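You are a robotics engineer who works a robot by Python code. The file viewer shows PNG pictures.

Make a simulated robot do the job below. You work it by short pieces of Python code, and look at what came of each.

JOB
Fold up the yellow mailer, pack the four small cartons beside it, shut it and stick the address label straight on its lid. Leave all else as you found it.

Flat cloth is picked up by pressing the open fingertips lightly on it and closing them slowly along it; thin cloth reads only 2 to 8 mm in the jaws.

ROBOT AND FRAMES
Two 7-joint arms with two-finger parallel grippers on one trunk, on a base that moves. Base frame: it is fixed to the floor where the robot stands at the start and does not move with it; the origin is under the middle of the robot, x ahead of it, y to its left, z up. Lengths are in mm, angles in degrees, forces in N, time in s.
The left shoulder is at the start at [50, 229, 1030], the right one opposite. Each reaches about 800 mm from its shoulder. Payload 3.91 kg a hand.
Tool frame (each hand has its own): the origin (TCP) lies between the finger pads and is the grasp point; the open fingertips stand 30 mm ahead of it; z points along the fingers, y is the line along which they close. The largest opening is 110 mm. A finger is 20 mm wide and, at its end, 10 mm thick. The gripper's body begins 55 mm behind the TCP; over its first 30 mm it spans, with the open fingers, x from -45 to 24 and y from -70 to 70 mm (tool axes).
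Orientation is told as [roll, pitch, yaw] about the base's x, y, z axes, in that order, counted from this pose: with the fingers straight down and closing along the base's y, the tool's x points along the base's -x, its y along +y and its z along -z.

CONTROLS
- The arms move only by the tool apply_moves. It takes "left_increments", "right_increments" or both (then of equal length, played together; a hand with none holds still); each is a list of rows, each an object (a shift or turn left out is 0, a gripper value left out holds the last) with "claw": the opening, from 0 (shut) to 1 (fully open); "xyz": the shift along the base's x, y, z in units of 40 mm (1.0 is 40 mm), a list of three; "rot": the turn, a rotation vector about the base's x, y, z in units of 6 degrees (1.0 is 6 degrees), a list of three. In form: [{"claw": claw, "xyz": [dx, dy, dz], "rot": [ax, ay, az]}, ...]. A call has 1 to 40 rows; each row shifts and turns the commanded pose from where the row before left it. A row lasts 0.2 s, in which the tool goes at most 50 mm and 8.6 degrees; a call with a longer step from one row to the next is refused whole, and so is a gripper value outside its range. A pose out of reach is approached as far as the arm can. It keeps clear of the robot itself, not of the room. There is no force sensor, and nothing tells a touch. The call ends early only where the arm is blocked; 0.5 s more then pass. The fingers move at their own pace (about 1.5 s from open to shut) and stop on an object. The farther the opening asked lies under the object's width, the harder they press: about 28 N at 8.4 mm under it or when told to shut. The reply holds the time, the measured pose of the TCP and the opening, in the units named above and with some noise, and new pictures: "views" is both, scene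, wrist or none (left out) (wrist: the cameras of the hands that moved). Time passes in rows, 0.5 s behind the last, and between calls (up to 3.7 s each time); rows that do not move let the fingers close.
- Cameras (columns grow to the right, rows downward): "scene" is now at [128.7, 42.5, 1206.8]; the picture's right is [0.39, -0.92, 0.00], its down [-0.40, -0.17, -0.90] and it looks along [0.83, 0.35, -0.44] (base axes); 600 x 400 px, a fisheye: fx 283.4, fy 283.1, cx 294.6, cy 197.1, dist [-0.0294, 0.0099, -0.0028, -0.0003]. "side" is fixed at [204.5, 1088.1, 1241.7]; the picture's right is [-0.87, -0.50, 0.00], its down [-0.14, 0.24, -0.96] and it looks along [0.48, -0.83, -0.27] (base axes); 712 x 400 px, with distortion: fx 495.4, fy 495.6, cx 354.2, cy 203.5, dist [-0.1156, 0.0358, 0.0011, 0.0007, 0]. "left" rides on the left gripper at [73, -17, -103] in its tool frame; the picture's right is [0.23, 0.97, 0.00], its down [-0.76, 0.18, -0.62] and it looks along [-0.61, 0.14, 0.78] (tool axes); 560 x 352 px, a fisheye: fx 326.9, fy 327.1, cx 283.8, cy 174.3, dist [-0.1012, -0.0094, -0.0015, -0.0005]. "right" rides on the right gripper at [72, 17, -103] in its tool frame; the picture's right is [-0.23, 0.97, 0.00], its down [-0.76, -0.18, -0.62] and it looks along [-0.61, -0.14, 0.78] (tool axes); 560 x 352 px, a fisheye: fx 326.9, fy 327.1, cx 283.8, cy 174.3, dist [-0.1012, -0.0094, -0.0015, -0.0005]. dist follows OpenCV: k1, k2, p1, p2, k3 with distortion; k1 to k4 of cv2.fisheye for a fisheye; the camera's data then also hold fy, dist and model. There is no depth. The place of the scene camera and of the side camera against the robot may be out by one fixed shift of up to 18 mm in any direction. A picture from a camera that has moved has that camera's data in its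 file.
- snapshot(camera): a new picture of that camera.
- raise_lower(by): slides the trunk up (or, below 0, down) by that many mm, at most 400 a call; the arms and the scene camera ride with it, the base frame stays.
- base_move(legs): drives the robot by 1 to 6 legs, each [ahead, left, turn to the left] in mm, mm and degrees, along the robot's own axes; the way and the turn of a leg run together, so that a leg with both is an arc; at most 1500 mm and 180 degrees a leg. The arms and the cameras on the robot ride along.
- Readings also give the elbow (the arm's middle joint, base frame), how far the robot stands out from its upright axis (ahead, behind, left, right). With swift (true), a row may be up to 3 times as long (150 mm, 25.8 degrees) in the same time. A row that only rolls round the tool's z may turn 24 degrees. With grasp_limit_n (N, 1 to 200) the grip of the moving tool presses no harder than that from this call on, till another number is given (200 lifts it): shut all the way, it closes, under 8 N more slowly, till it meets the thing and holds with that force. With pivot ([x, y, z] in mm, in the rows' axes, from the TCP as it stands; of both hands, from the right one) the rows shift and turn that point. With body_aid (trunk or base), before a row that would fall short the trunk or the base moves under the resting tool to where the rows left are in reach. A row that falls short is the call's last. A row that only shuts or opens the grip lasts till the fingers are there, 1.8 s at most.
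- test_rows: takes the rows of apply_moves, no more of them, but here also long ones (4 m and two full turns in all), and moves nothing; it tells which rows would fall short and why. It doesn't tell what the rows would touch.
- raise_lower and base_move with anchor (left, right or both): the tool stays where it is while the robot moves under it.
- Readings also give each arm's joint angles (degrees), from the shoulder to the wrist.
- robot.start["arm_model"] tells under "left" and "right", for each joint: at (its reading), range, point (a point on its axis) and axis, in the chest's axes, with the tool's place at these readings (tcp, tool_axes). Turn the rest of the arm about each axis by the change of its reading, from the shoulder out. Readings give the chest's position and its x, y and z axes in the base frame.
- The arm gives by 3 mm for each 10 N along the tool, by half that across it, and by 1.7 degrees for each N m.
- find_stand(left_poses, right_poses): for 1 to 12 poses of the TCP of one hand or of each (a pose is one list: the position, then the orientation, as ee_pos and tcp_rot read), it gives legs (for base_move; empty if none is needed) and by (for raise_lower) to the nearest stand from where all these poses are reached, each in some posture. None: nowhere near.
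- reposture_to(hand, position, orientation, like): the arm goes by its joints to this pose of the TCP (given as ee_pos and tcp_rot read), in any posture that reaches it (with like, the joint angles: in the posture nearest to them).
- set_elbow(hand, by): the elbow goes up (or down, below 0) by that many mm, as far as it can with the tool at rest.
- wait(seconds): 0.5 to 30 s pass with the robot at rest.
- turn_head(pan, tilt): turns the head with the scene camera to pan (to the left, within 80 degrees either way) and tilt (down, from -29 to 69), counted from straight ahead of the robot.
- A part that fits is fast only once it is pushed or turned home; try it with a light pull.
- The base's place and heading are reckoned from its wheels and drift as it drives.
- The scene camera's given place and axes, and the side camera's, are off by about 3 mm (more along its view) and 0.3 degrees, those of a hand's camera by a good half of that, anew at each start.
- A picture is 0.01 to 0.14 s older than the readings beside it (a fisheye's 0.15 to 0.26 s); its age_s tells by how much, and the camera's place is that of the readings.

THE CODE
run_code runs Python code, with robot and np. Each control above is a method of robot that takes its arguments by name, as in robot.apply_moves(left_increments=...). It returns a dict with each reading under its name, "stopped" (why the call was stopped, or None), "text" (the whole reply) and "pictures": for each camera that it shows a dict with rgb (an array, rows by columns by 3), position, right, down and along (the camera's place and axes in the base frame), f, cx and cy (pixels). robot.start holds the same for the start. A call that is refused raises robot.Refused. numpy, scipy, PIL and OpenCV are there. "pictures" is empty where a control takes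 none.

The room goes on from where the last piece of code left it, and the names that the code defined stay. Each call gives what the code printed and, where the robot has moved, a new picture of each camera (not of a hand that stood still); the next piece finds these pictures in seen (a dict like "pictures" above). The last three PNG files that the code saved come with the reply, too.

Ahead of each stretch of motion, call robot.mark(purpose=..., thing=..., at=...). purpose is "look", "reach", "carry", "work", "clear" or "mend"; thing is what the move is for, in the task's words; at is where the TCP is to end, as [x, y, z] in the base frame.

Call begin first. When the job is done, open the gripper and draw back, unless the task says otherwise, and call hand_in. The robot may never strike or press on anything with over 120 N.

Request:
begin()

```text
The code runs in /workdir/runs/start0.
t: 0.0
left_ee_pos: [387.6, 342.4, 1075.2]
left_tcp_rot: [0.0, 0.0, 0.1]
left_width: 109.7
left_joint angles: [-14.4, 128.6, 32.9, 99.1, 129.1, -96.0, 27.4]
left_elbow: [115.3, 465.7, 1219.8]
right_ee_pos: [412.1, -70.2, 1075.2]
right_tcp_rot: [0.0, 0.0, 0.0]
right_width: 110.1
right_joint angles: [109.0, 21.7, -70.7, 90.1, -70.4, 115.2, -104.1]
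right_elbow: [325.5, -327.5, 1134.0]
trunk travel left (down, up): [-250.0, 253.0]
robot x, y, heading: [0.1, -4.1, 0.0]
stands out: [456.0, 295.0, 538.0, 394.0]
chest position: [1.0, 0.6, 1030.0]
chest axes: [[1.0, 0.0, 0.0], [0.0, 1.0, 0.0], [0.0, 0.0, 1.0]]
head pan, tilt: [23.1, 25.8]
at 0 s; pictures: scene, right, left, side
```

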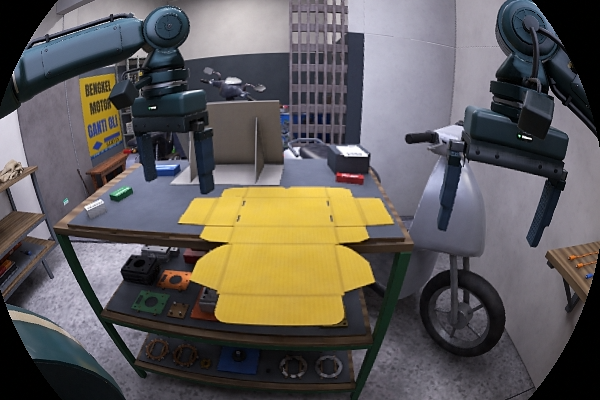

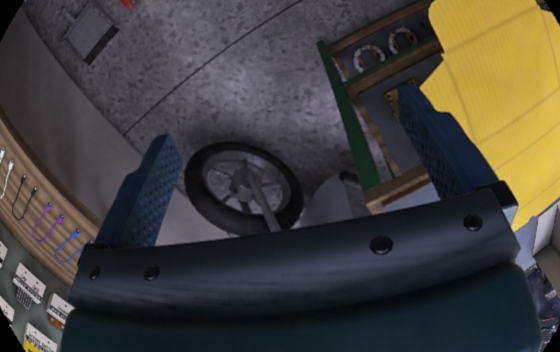

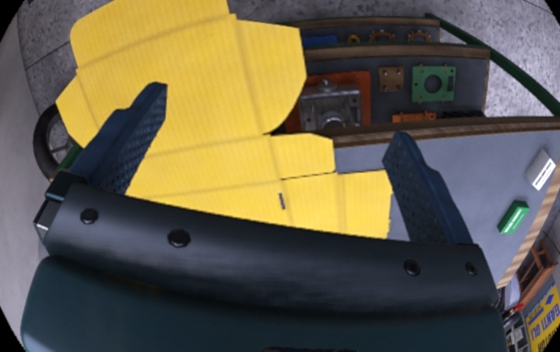

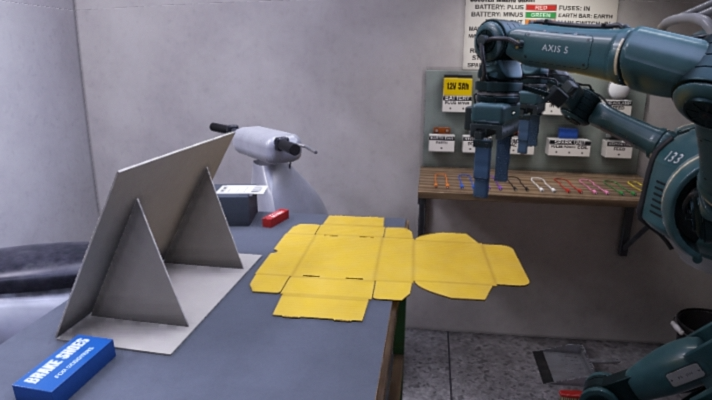

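```python
import numpy as np, cv2, json
from PIL import Image
print(robot.start.keys())
for k,v in robot.start.items():
    if k not in ('pictures',): print(k, v)
for c,p in robot.start['pictures'].items():
    print(c,{k:(v if k!='rgb' else v.shape) for k,v in p.items()})
def save(p,name,crop=None,s=3):
    im=p['rgb'] if isinstance(p,dict) else p
    if crop is not None:
        im=im[crop[1]:crop[3],crop[0]:crop[2]]
    im=cv2.resize(im,None,fx=s,fy=s,interpolation=cv2.INTER_CUBIC)
    Image.fromarray(im).save(name)
P=robot.start['pictures']
save(P['scene'],'a.png',(40,80,440,350),4)
save(P['side'],'b.png',(0,100,560,400),3)
print([m for m in dir(robot) if not m.startswith('_')])
```

```text
dict_keys(['stopped', 'text', 't', 'left_ee_pos', 'left_tcp_rot', 'left_width', 'left_joint angles', 'left_elbow', 'right_ee_pos', 'right_tcp_rot', 'right_width', 'right_joint angles', 'right_elbow', 'trunk travel left (down, up)', 'robot x, y, heading', 'stands out', 'chest position', 'chest axes', 'head pan, tilt', 'pictures', 'arm_model'])
stopped None
text t: 0.0
left_ee_pos: [387.6, 342.4, 1075.2]
left_tcp_rot: [0.0, 0.0, 0.1]
left_width: 109.7
left_joint angles: [-14.4, 128.6, 32.9, 99.1, 129.1, -96.0, 27.4]
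left_elbow: [115.3, 465.7, 1219.8]
right_ee_pos: [412.1, -70.2, 1075.2]
right_tcp_rot: [0.0, 0.0, 0.0]
right_width: 110.1
right_joint angles: [109.0, 21.7, -70.7, 90.1, -70.4, 115.2, -104.1]
right_elbow: [325.5, -327.5, 1134.0]
trunk travel left (down, up): [-250.0, 253.0]
robot x, y, heading: [0.1, -4.1, 0.0]
stands out: [456.0, 295.0, 538.0, 394.0]
chest position: [1.0, 0.6, 1030.0]
chest axes: [[1.0, 0.0, 0.0], [0.0, 1.0, 0.0], [0.0, 0.0, 1.0]]
head pan, tilt: [23.1, 25.8]
t 0.0
left_ee_pos [387.6, 342.4, 1075.2]
left_tcp_rot [0.0, 0.0, 0.1]
left_width 109.7
left_joint angles [-14.4, 128.6, 32.9, 99.1, 129.1, -96.0, 27.4]
left_elbow [115.3, 465.7, 1219.8]
right_ee_pos [412.1, -70.2, 1075.2]
right_tcp_rot [0.0, 0.0, 0.0]
right_width 110.1
right_joint angles [109.0, 21.7, -70.7, 90.1, -70.4, 115.2, -104.1]
right_elbow [325.5, -327.5, 1134.0]
trunk travel left (down, up) [-250.0, 253.0]
robot x, y, heading [0.1, -4.1, 0.0]
stands out [456.0, 295.0, 538.0, 394.0]
chest position [1.0, 0.6, 1030.0]
chest axes [[1.0, 0.0, 0.0], [0.0, 1.0, 0.0], [0.0, 0.0, 1.0]]
head pan, tilt [23.1, 25.8]
arm_model {'left': {'at': [-14.39, 128.56, 32.87, 99.07, 129.14, -95.99, 27.45], 'range': [[-66.0, 170.0], [-23.0, 147.0], [-147.0, 147.0], [2.0, 144.0], [-164.0, 164.0], [-115.0, 115.0], [-172.0, 172.0]], 'point': [[50.0, 164.6, 0.0], [50.0, 229.0, 0.0], [64.4, 301.7, 56.1], [116.4, 464.6, 191.2], [207.1, 435.1, 213.8], [387.3, 341.8, 235.1], [387.3, 341.8, 180.1]], 'axis': [[0.0, -1.0, 0.0], [0.9686, 0.0, -0.2485], [-0.1549, -0.782, -0.6037], [0.3624, 0.5235, -0.7711], [-0.8831, 0.4573, -0.1045], [-0.4598, -0.888, -0.0005], [-0.0004, -0.0003, 1.0]], 'slides': [False, False, False, False, False, False, False], 'tcp': [387.4, 341.9, 45.1], 'tool_axes': [[-1.0, -0.0013, -0.0004], [-0.0013, 1.0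, 0.0003], [0.0004, 0.0003, -1.0]]}, 'right': {'at': [108.98, 21.71, -70.7, 90.14, -70.42, 115.16, -104.1], 'range': [[-66.0, 170.0], [-23.0, 147.0], [-147.0, 147.0], [2.0, 144.0], [-164.0, 164.0], [-115.0, 115.0], [-172.0, 172.0]], 'point': [[50.0, -164.6, 0.0], [50.0, -229.0, 0.0], [131.7, -263.4, 28.1], [326.8, -326.2, 102.2], [365.6, -249.3, 149.1], [410.6, -70.2, 235.8], [410.6, -70.2, 180.8]], 'axis': [[0.0, -1.0, 0.0], [0.3252, 0.0, -0.9457], [0.8785, -0.37, 0.3021], [-0.4225, -0.307, 0.8528], [0.2207, 0.8777, 0.4253], [-0.9698, 0.2438, 0.0002], [-0.0002, 0.0002, -1.0]], 'slides': [False, False, False, False, False, False, False], 'tcp': [410.6, -70.2, 45.8], 'tool_axes': [[-1.0, 0.0002, 0.0002], [0.0002, 1.0, 0.0002], [-0.0002, 0.0002, -1.0]]}}
scene {'position': array([ 128.7,   42.5, 1206.8]), 'right': array([ 0.3931, -0.9195,  0.    ]), 'down': array([-0.4001, -0.171 , -0.9004]), 'along': array([ 0.8279,  0.3539, -0.4351]), 'f': 283.4, 'cx': 294.6, 'cy': 197.1, 'fy': 283.1, 'dist': array([-0.0294,  0.0099, -0.0028, -0.0003]), 'model': 'fisheye', 'age_s': 0.198, 'rgb': (400, 600, 3)}
right {'position': array([ 338.3,  -53.9, 1179.6]), 'right': array([0.2274, 0.9738, 0.0026]), 'down': array([ 0.7615, -0.1794,  0.6229]), 'along': array([ 0.607 , -0.1397, -0.7824]), 'f': 326.9, 'cx': 283.8, 'cy': 174.3, 'fy': 327.1, 'dist': array([-0.1012, -0.0094, -0.0015, -0.0005]), 'model': 'fisheye', 'age_s': 0.182, 'rgb': (352, 560, 3)}
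left {'position': array([ 315.2,  324.8, 1177.7]), 'right': array([-0.2287,  0.9735, -0.0015]), 'down': array([0.7603, 0.1795, 0.6241]), 'along': array([ 0.6079,  0.1416, -0.7813]), 'f': 326.9, 'cx': 283.8, 'cy': 174.3, 'fy': 327.1, 'dist': array([-0.1012, -0.0094, -0.0015, -0.0005]), 'model': 'fisheye', 'age_s': 0.192, 'rgb': (352, 560, 3)}
side {'position': array([ 204.5, 1088.1, 1241.7]), 'right': array([-0.8683, -0.496 ,  0.    ]), 'down': array([-0.1363,  0.2387, -0.9615]), 'along': array([ 0.4769, -0.8349, -0.2749]), 'f': 495.4, 'cx': 354.2, 'cy': 203.5, 'fy': 495.6, 'dist': array([-0.1156,  0.0358,  0.0011,  0.0007,  0.    ]), 'model': 'radial', 'age_s': 0.024, 'rgb': (400, 712, 3)}
['Refused', 'start']
at 0 s; pictures: a.png, b.png
```

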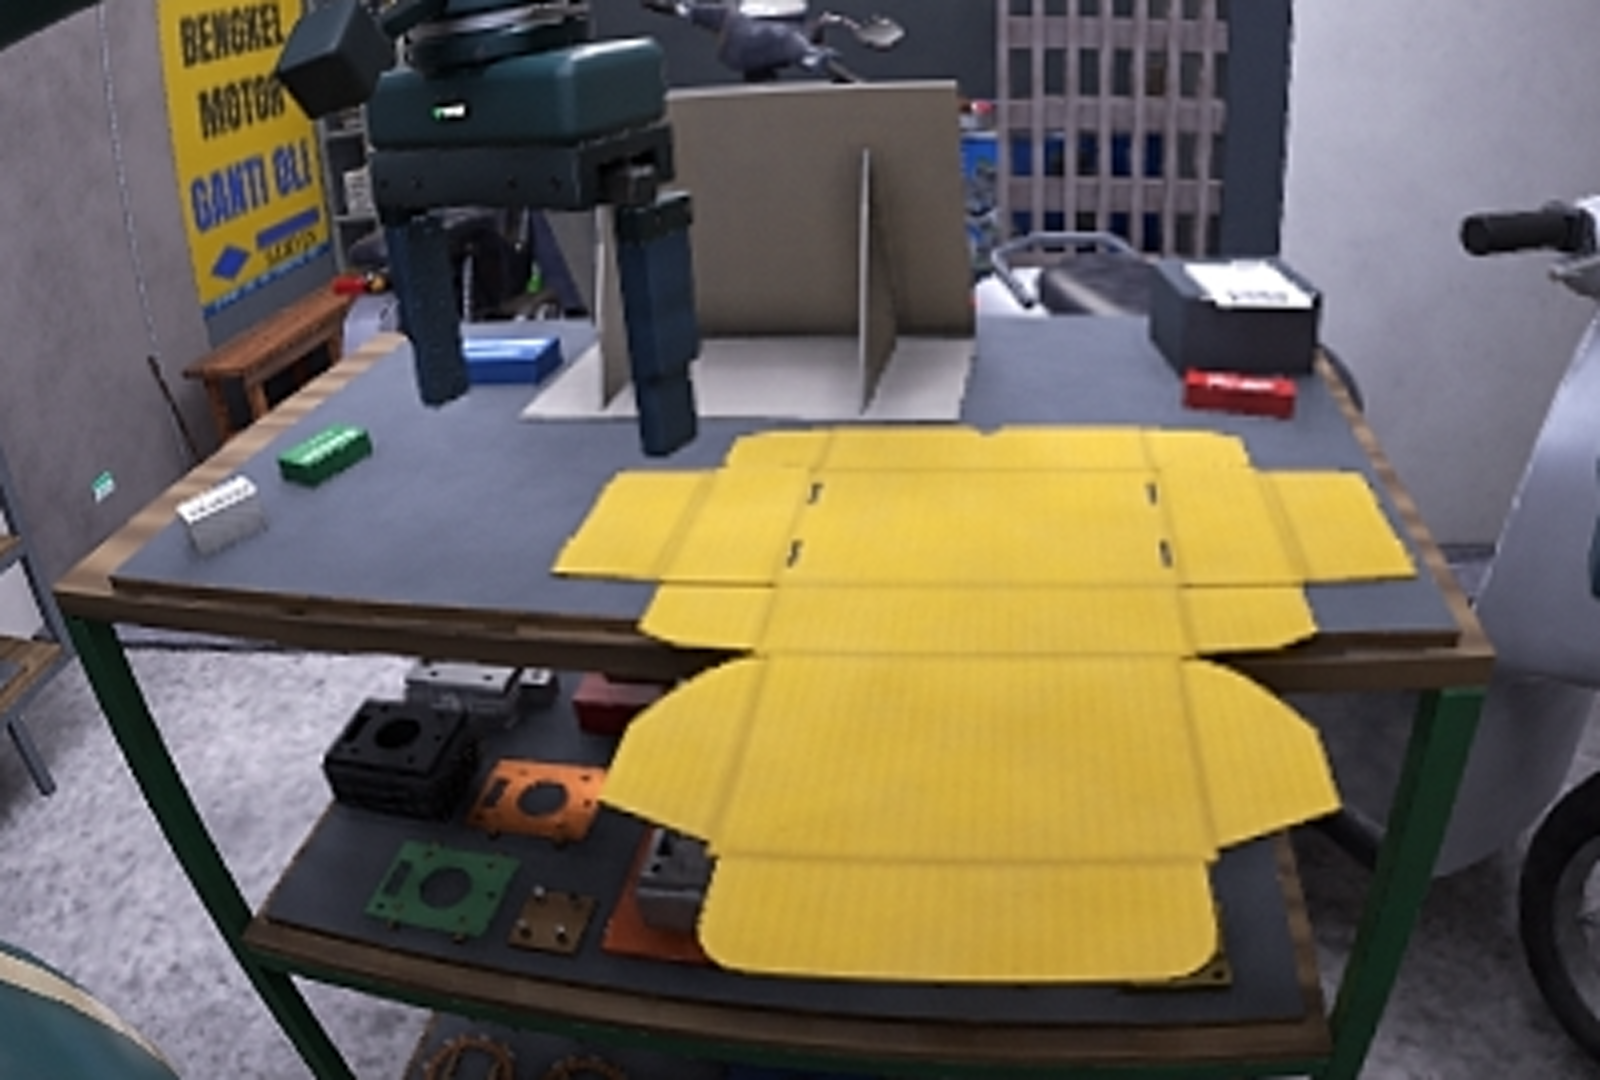

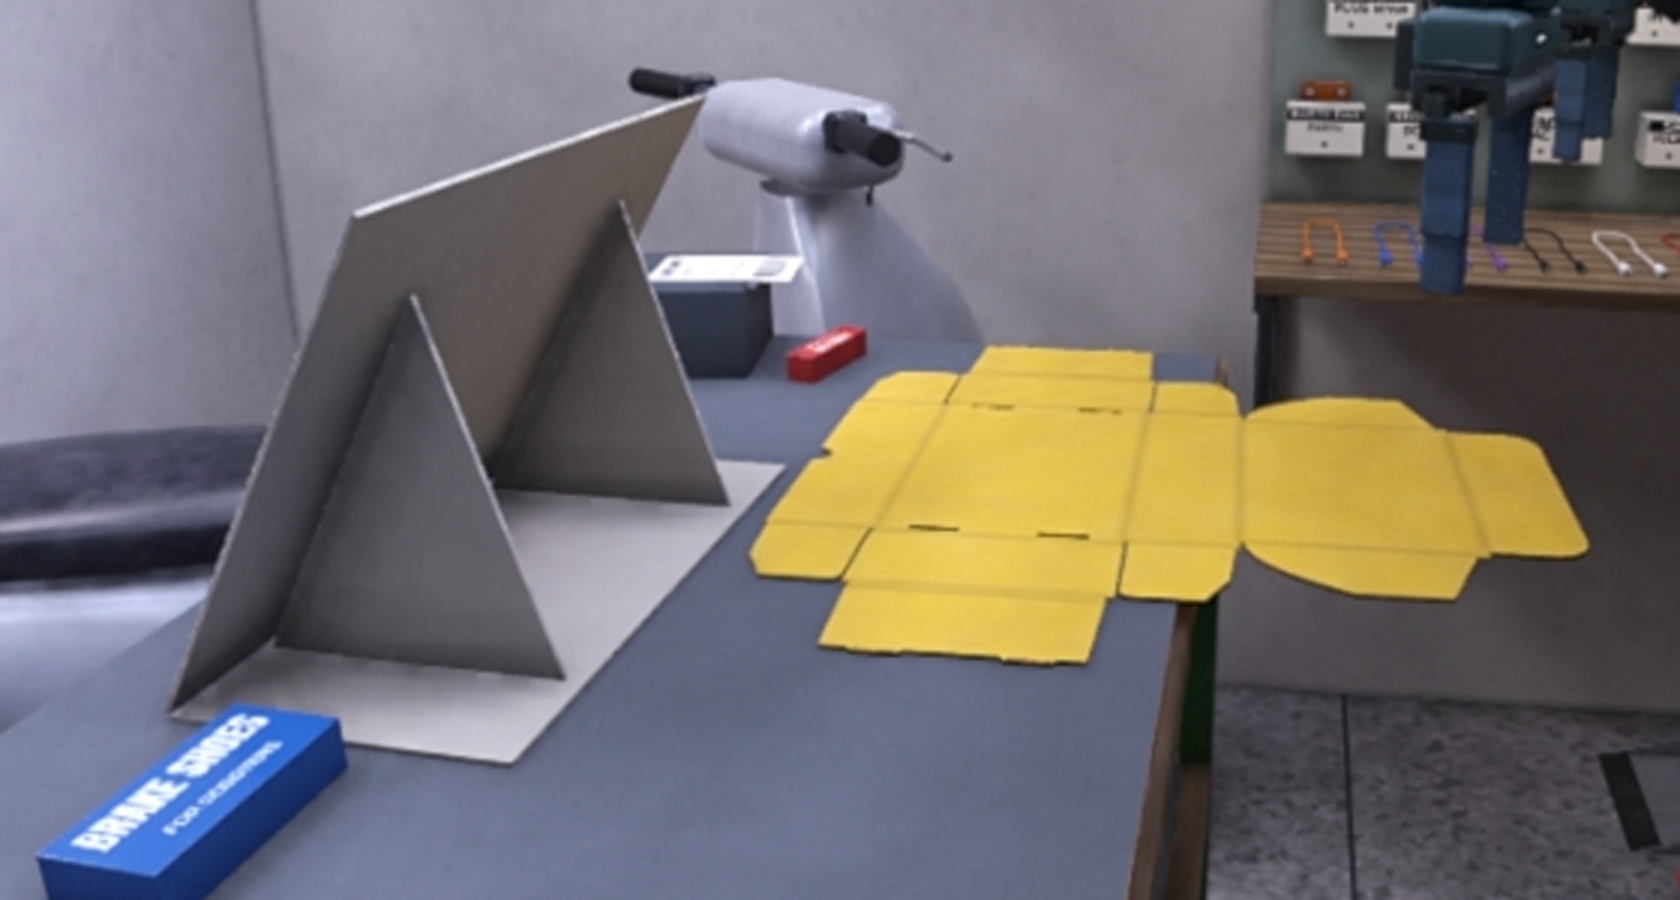

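```python
import time
from scipy.spatial.transform import Rotation as Rot
from scipy.optimize import least_squares
def camR(p): return np.array([p['right'],p['down'],p['along']])
def proj(p,X):
    X=np.atleast_2d(np.array(X,float)); c=(X-p['position'])@camR(p).T
    d=p['dist']
    if p['model']=='fisheye':
        r=np.hypot(c[:,0],c[:,1]); th=np.arctan2(r,c[:,2])
        td=th*(1+d[0]*th**2+d[1]*th**4+d[2]*th**6+d[3]*th**8)
        s=td/np.maximum(r,1e-9); x=c[:,0]*s; y=c[:,1]*s
    else:
        a=c[:,0]/c[:,2]; b=c[:,1]/c[:,2]; r2=a*a+b*b
        k=1+d[0]*r2+d[1]*r2**2+d[4]*r2**3
        x=a*k+2*d[2]*a*b+d[3]*(r2+2*a*a); y=b*k+d[2]*(r2+2*b*b)+2*d[3]*a*b
    return np.stack([p['f']*x+p['cx'],p['fy']*y+p['cy']],1)
def ray(p,uv):
    uv=np.atleast_2d(np.array(uv,float)); x=(uv[:,0]-p['cx'])/p['f']; y=(uv[:,1]-p['cy'])/p['fy']; d=p['dist']
    if p['model']=='fisheye':
        td=np.hypot(x,y); th=td.copy()
        for i in range(30):
            f=th*(1+d[0]*th**2+d[1]*th**4+d[2]*th**6+d[3]*th**8)-td
            g=1+3*d[0]*th**2+5*d[1]*th**4+7*d[2]*th**6+9*d[3]*th**8
            th-=f/g
        s=np.sin(th)/np.maximum(td,1e-9); c=np.stack([x*s,y*s,np.cos(th)],1)
    else:
        a,b=x.copy(),y.copy()
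        for i in range(30):
            r2=a*a+b*b; k=1+d[0]*r2+d[1]*r2**2+d[4]*r2**3
            a,b=(x-2*d[2]*a*b-d[3]*(r2+2*a*a))/k,(y-d[2]*(r2+2*b*b)-2*d[3]*a*b)/k
        c=np.stack([a,b,np.ones_like(a)],1); c/=np.linalg.norm(c,axis=1)[:,None]
    return c@camR(p)
def onz(p,uv,z):
    r=ray(p,uv); t=(z-p['position'][2])/r[:,2]; return p['position']+r*t[:,None]
def tri(obs):
    A=np.zeros((3,3)); b=np.zeros(3)
    for p,uv in obs:
        r=ray(p,uv)[0]; M=np.eye(3)-np.outer(r,r); A+=M; b+=M@p['position']
    X=np.linalg.solve(A,b)
    return X,[float(np.linalg.norm(np.cross(X-p['position'],ray(p,uv)[0]))) for p,uv in obs]
def snap(c,n=1):
    ps=[robot.snapshot(camera=c) for i in range(n)]
    p=dict(ps[-1]['pictures'][c]); 
    p['rgb']=np.clip(np.mean([q['pictures'][c]['rgb'].astype(float) for q in ps],0)+.5,0,255).astype(np.uint8)
    return p
t0=time.time()
S0={c:snap(c,4) for c in ['scene','side','left','right']}
print(time.time()-t0)
r=robot.snapshot(camera='scene'); print(r['text'])
def grid(p,name,crop,s=4,step=20,pts=None):
    im=p['rgb'][crop[1]:crop[3],crop[0]:crop[2]]
    im=cv2.resize(im,None,fx=s,fy=s,interpolation=cv2.INTER_CUBIC).copy()
    for u in range((crop[0]//step+1)*step,crop[2],step):
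        x=int((u-crop[0]+.5)*s); cv2.line(im,(x,0),(x,8),(255,0,0),1); cv2.putText(im,str(u),(x-12,20),0,.4,(255,0,0),1)
    for v in range((crop[1]//step+1)*step,crop[3],step):
        y=int((v-crop[1]+.5)*s); cv2.line(im,(0,y),(8,y),(255,0,0),1); cv2.putText(im,str(v),(10,y+4),0,.4,(255,0,0),1)
    if pts is not None:
        for u,v in pts: cv2.circle(im,(int((u-crop[0]+.5)*s),int((v-crop[1]+.5)*s)),3,(255,0,0),-1)
    Image.fromarray(im).save(name)
grid(S0['scene'],'a.png',(170,170,410,335),6)
grid(S0['side'],'b.png',(240,200,540,330),5)
grid(S0['left'],'c.png',(0,0,560,260),3)
```

```text
17.70893907546997
taken
at 0 s; pictures: a.png, b.png, c.png
```

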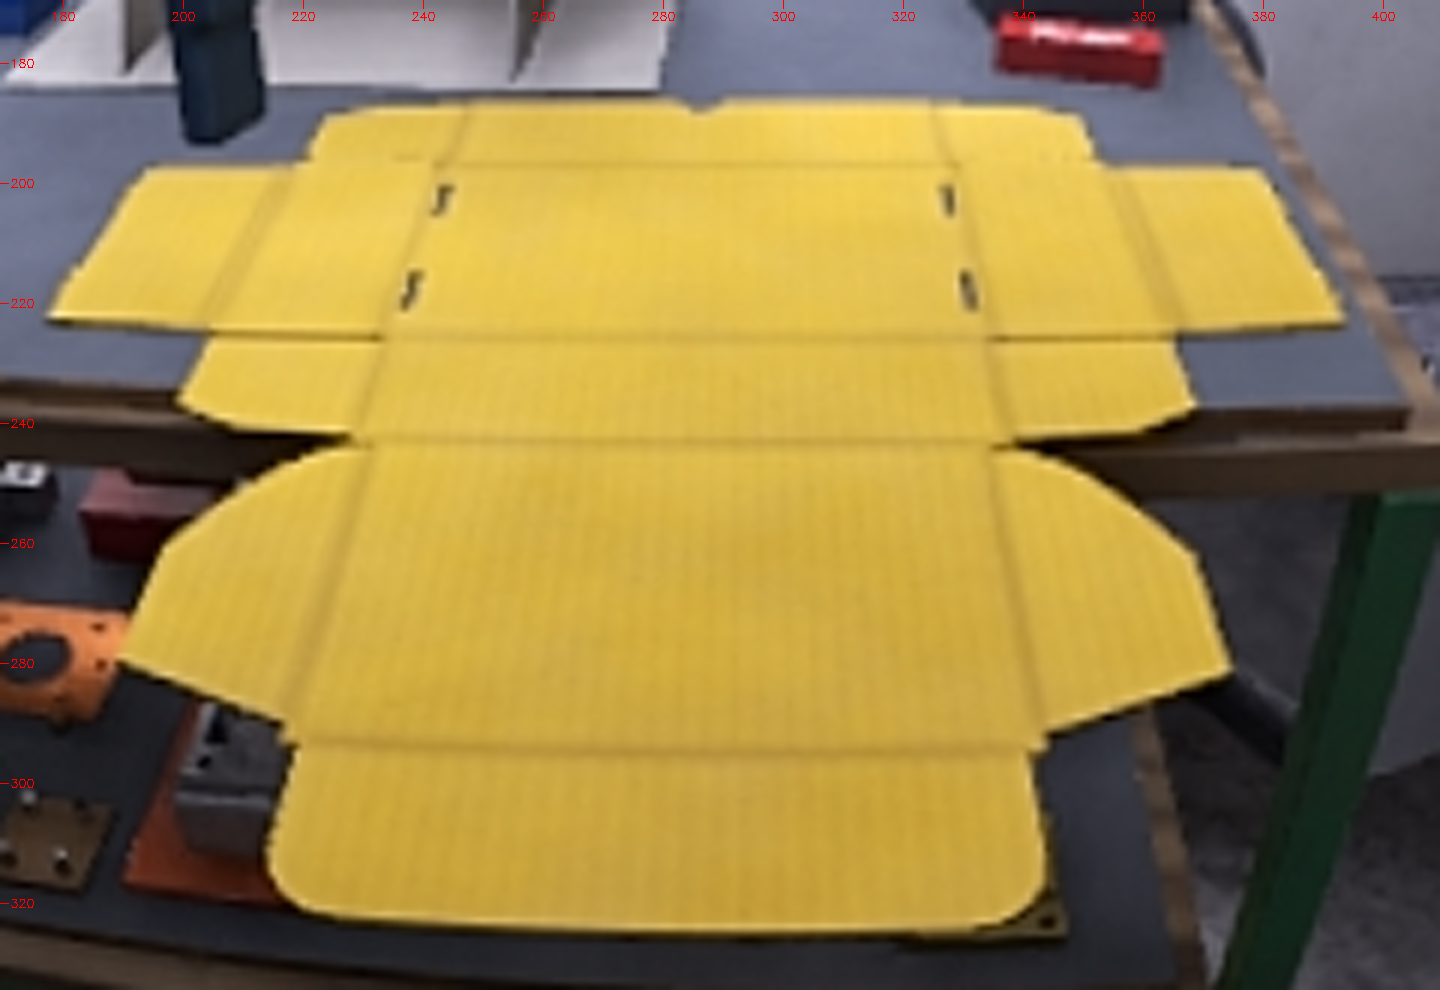

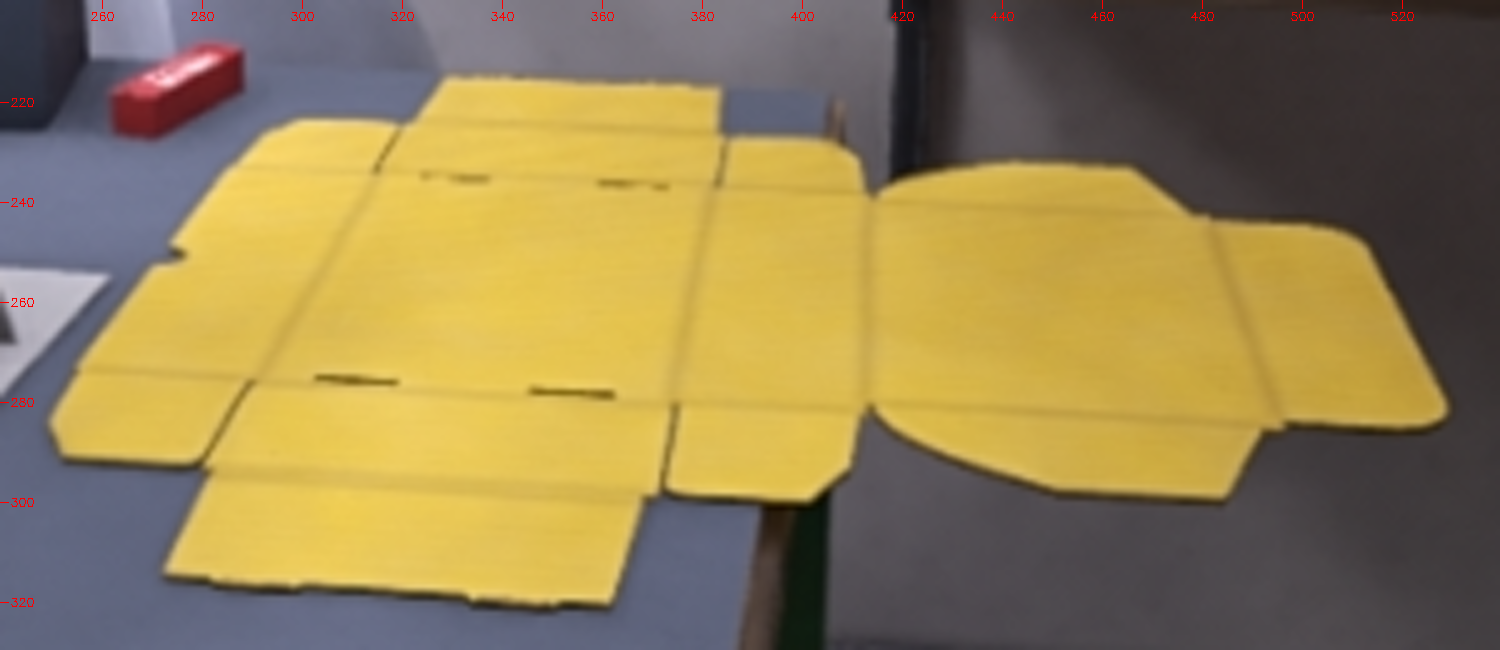

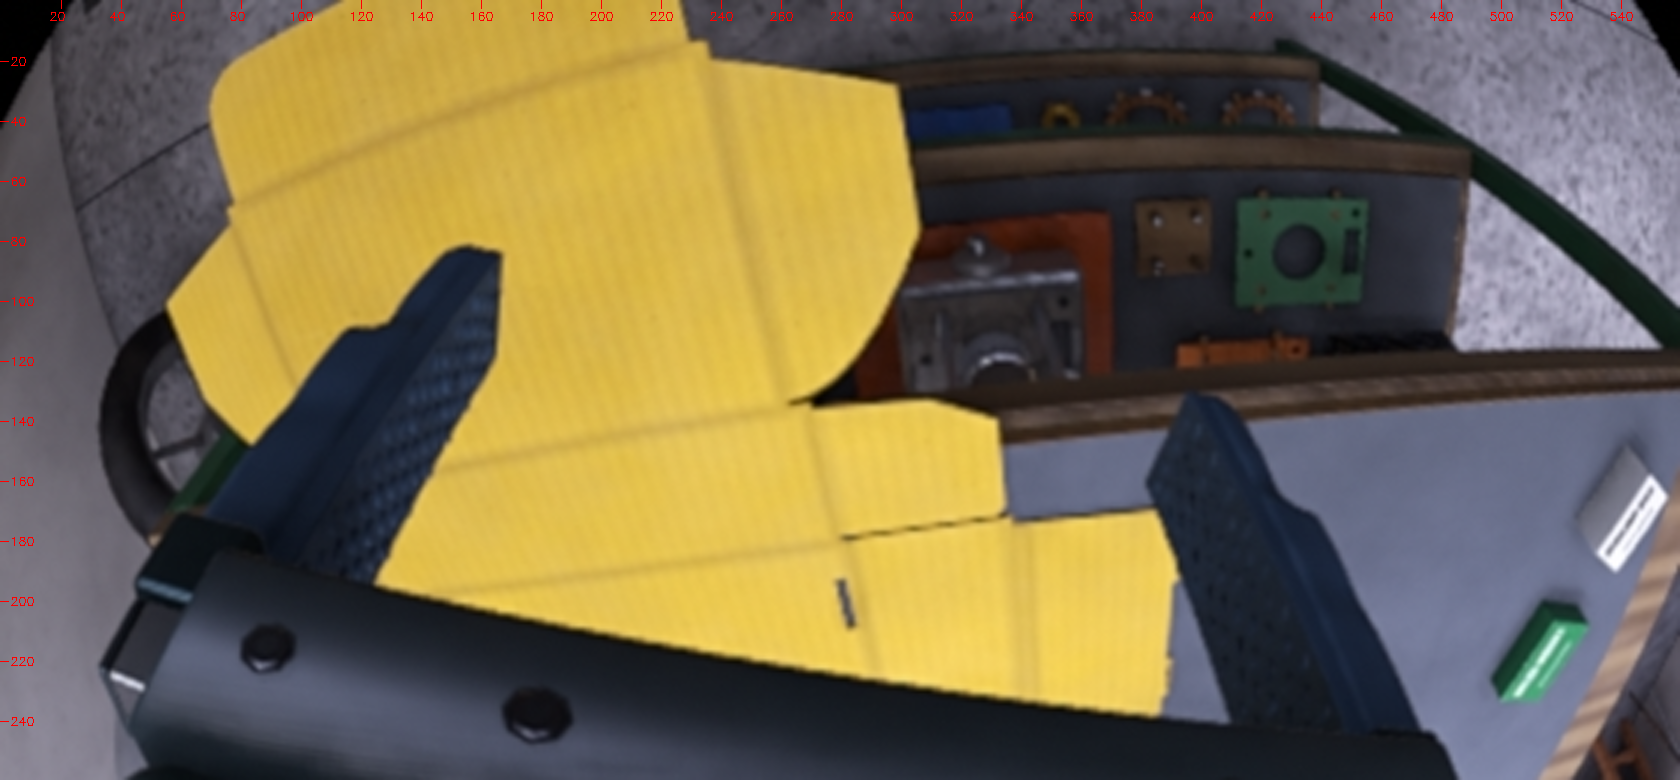

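```python
def d2p(crop,s,d): return (crop[0]+d[0]/s-.5,crop[1]+d[1]/s-.5)
sc=dict(lidNL=(282,743),lidNR=(1047,750),wL=(117,657),wR=(1232,671),wL2=(162,548),wR2=(1197,555),iLn=(47,320),iLf=(146,170),iRn=(1344,322),iRf=(1261,170),sLn=(411,290),sLf=(442,200),sRn=(968,291),sRf=(948,200),eLn=(177,402))
sd=dict(lidNL=(1285,429),lidNR=(1210,215),wL=(1227,499),wR=(1134,168),wL2=(1058,490),wR2=(1015,161),iLn=(611,603),iLf=(163,573),iRn=(722,88),iRf=(444,77),sLn=(572,393),sLf=(357,380),sRn=(633,184),sRf=(455,177),eLn=(809,500))
lf=dict(lidNL=(708,42),lidNR=(228,208),wL=(897,86),wL2=(921,233),wR=(166,304),sLn=(846,603),eLn=(999,421))
sc={k:d2p((170,170),6,v) for k,v in sc.items()}; sd={k:d2p((240,200),5,v) for k,v in sd.items()}; lf={k:d2p((0,0),3,v) for k,v in lf.items()}
np.set_printoptions(precision=1,suppress=True,linewidth=160)
for k in sc:
    X,e=tri([(S0['scene'],sc[k]),(S0['side'],sd[k])]); s=f'{k} {X} {np.round(e,1)}'
    if k in lf:
        X2,e2=tri([(S0['scene'],sc[k]),(S0['left'],lf[k])]); X3,e3=tri([(S0['side'],sd[k]),(S0['left'],lf[k])]); s+=f' | {X2} {np.round(e2,1)} | {X3} {np.round(e3,1)}'
    print(s)
grid(S0['right'],'a.png',(300,0,560,260),5)
grid(S0['left'],'b.png',(420,100,560,290),6)
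grid(S0['scene'],'c.png',(40,130,400,260),4)
```

```text
lidNL [376.2 289.6 871.7] [0.2 0.2] | [376.1 290.9 870.7] [1.1 1.1] | [375.3 291.7 872.5] [0.4 0.4]
lidNR [458.3  95.9 873.1] [0.4 0.4] | [458.   97.6 869.7] [3.4 3.4] | [454.2 104.2 875.3] [1.8 1.8]
wL [379.3 354.4 873.3] [0.8 0.8] | [377.5 352.5 876.1] [0.7 0.7] | [378.4 353.3 872.2] [0.6 0.6]
wR [506.   52.7 873.6] [1.1 1.1] | [506.4  54.  870.5] [3.4 3.4] | [501.8  60.5 874.8] [1.4 1.4]
wL2 [428.9 376.2 873.6] [0.1 0.1] | [425.3 372.9 877.1] [0.4 0.4] | [428.3 374.1 872.1] [1.4 1.4]
wR2 [555.2  73.1 874.8] [1.1 1.1]
iLn [519.  514.9 875.2] [0.2 0.2]
iLf [643.7 569.2 876.2] [0.5 0.5]
iRn [718.1  42.8 875.7] [1.2 1.2]
iRf [847.2  94.  874.8] [0.7 0.7]
sLn [603.2 391.1 875.2] [0.1 0.1] | [590.4 384.4 881.2] [2.7 2.7] | [602.  388.1 871. ] [4. 4.]
sLf [674.2 421.4 875.9] [0.1 0.1]
sRn [688.1 189.2 875.7] [0.2 0.2]
sRf [760.6 220.  875.6] [0.2 0.2]
eLn [496.3 424.9 875.5] [0.4 0.4] | [488.2 418.2 881.9] [1.4 1.4] | [495.  422.3 872.5] [2.4 2.4]
at 0 s; pictures: a.png, b.png, c.png
```

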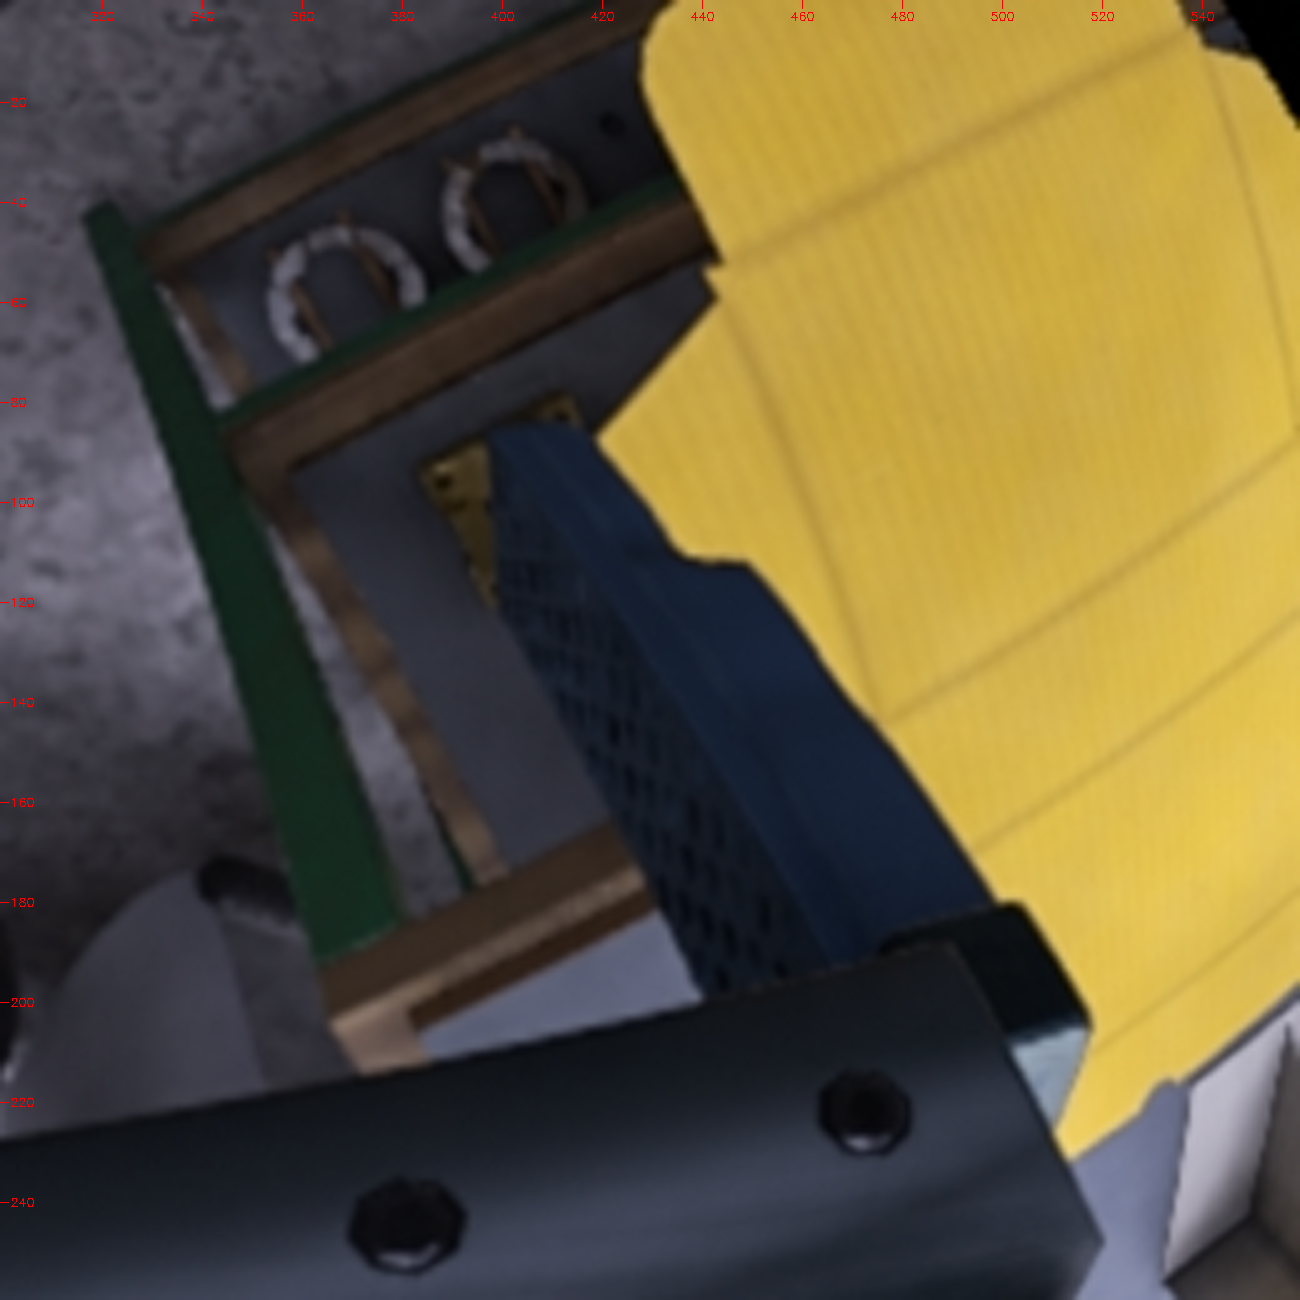

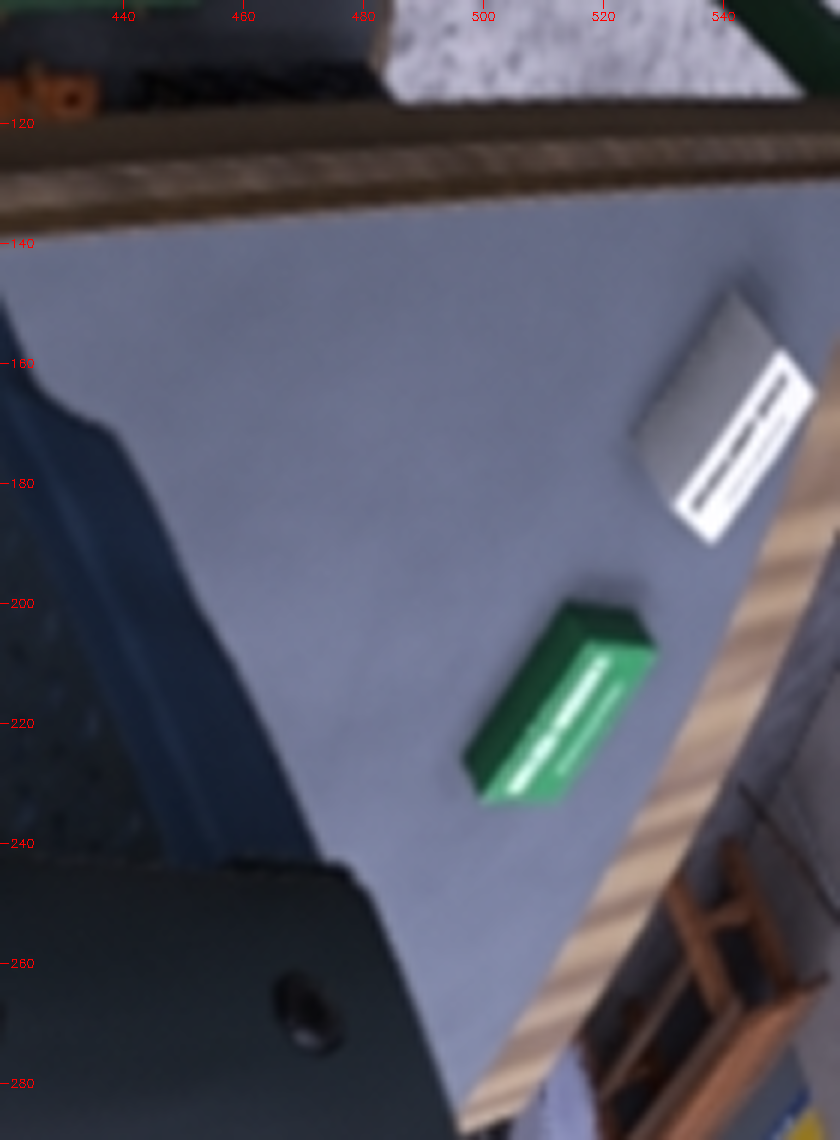

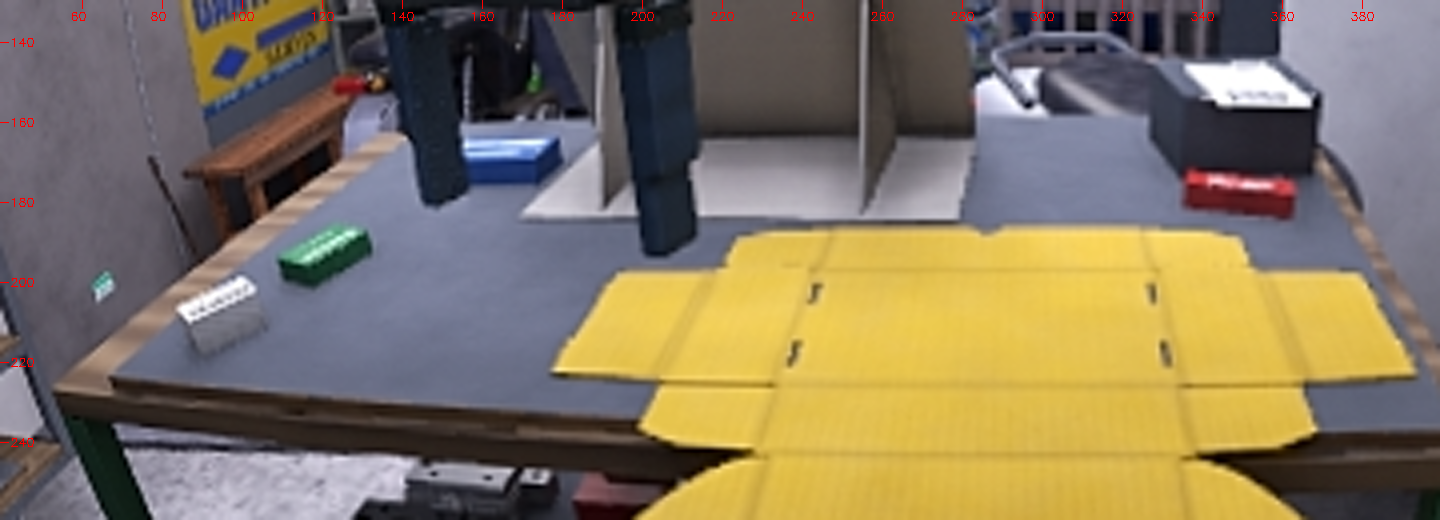

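```python
rt=dict(lidNR=(705,268),wR=(598,437))
rt={k:d2p((300,0),5,v) for k,v in rt.items()}
for k in rt: print(k,tri([(S0['right'],rt[k]),(S0['left'],lf[k])]),tri([(S0['right'],rt[k]),(S0['side'],sd[k])]))
Xs={k:tri([(S0['scene'],sc[k]),(S0['side'],sd[k])])[0] for k in sc}
C=np.mean([Xs[k] for k in ['sLn','sLf','sRn','sRf']],0)
v=(Xs['iLn']+Xs['iLf']-Xs['iRn']-Xs['iRf']); ang=np.degrees(np.arctan2(v[1],v[0]))-90
print(C,ang)
def frame(C,ang):
    a=np.radians(ang); return np.array(C,float),np.array([[np.cos(a),np.sin(a),0],[-np.sin(a),np.cos(a),0],[0,0,1]])
F0=frame([C[0],C[1],0],ang)
def toB(X,F=None):
    F=F or F0; return (np.array(X,float)-F[0])@F[1].T
def toW(X,F=None):
    F=F or F0; return np.array(X,float)@F[1]+F[0]
for k in Xs: print(k,toB(Xs[k]))
def rect(p,name,z,ur,vr,s=2,F=None,step=20,ret=False):
    # image up = +u (box x), image left = +v (box y)
    us=np.arange(ur[1],ur[0],-1/s); vs=np.arange(vr[1],vr[0],-1/s)
    V,U=np.meshgrid(vs,us); X=toW(np.stack([U.ravel(),V.ravel(),np.full(U.size,z)],1),F)
    uv=proj(p,X).astype(np.float32).reshape(U.shape+(2,))
    im=cv2.remap(p['rgb'],uv[...,0],uv[...,1],cv2.INTER_CUBIC)
    if ret: return im
    for u in range(int(np.ceil(ur[0]/step))*step,ur[1],step):
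        y=int((ur[1]-u)*s); cv2.line(im,(0,y),(10,y),(255,0,0),1); cv2.putText(im,str(u),(12,y+4),0,.4,(255,0,0),1)
        for v in range(int(np.ceil(vr[0]/step))*step,vr[1],step):
            cv2.circle(im,(int((vr[1]-v)*s),y),1,(255,0,0),-1)
    for v in range(int(np.ceil(vr[0]/step))*step,vr[1],step):
        x=int((vr[1]-v)*s); cv2.line(im,(x,0),(x,10),(255,0,0),1); cv2.putText(im,str(v),(x-14,22),0,.35,(255,0,0),1)
    Image.fromarray(im).save(name)
rect(S0['scene'],'a.png',875.5,(-380,200),(-300,300),2.2)
rect(S0['side'],'b.png',875.5,(-380,200),(-300,300),2.2)
rect(S0['left'],'c.png',875.5,(-380,200),(-300,300),2.2)
```

```text
lidNR (array([456.9,  96.6, 864.2]), [0.3191507751938026, 0.3197704427034579]) (array([456.4,  93.7, 871.2]), [2.3031282350250755, 2.302123698301338])
wR (array([495.1,  62.8, 875.1]), [4.187645365607767, 4.187557067107728]) (array([497.1,  63.5, 874.1]), [5.534339999917787, 5.533882648873113])
[681.5 305.4 875.6] 23.020027489469797
lidNL [-287.2  104.9  871.7]
lidNR [-287.4 -105.6  873.1]
wL [-259.   163.3  873.3]
wR [-260.4 -163.9  873.6]
wL2 [-204.8  163.9  873.6]
wR2 [-207.1 -164.4  874.8]
iLn [-67.7 256.4 875.2]
iLf [ 68.3 257.5 876.2]
iRn [ -69.1 -256.   875.7]
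iRf [  69.8 -259.4  874.8]
sLn [-38.6 109.5 875.2]
sLf [ 38.6 109.6 875.9]
sRn [ -39.4 -109.5  875.7]
sRf [  39.4 -109.6  875.6]
eLn [-123.8  182.4  875.5]
at 0 s; pictures: a.png, b.png, c.png
```

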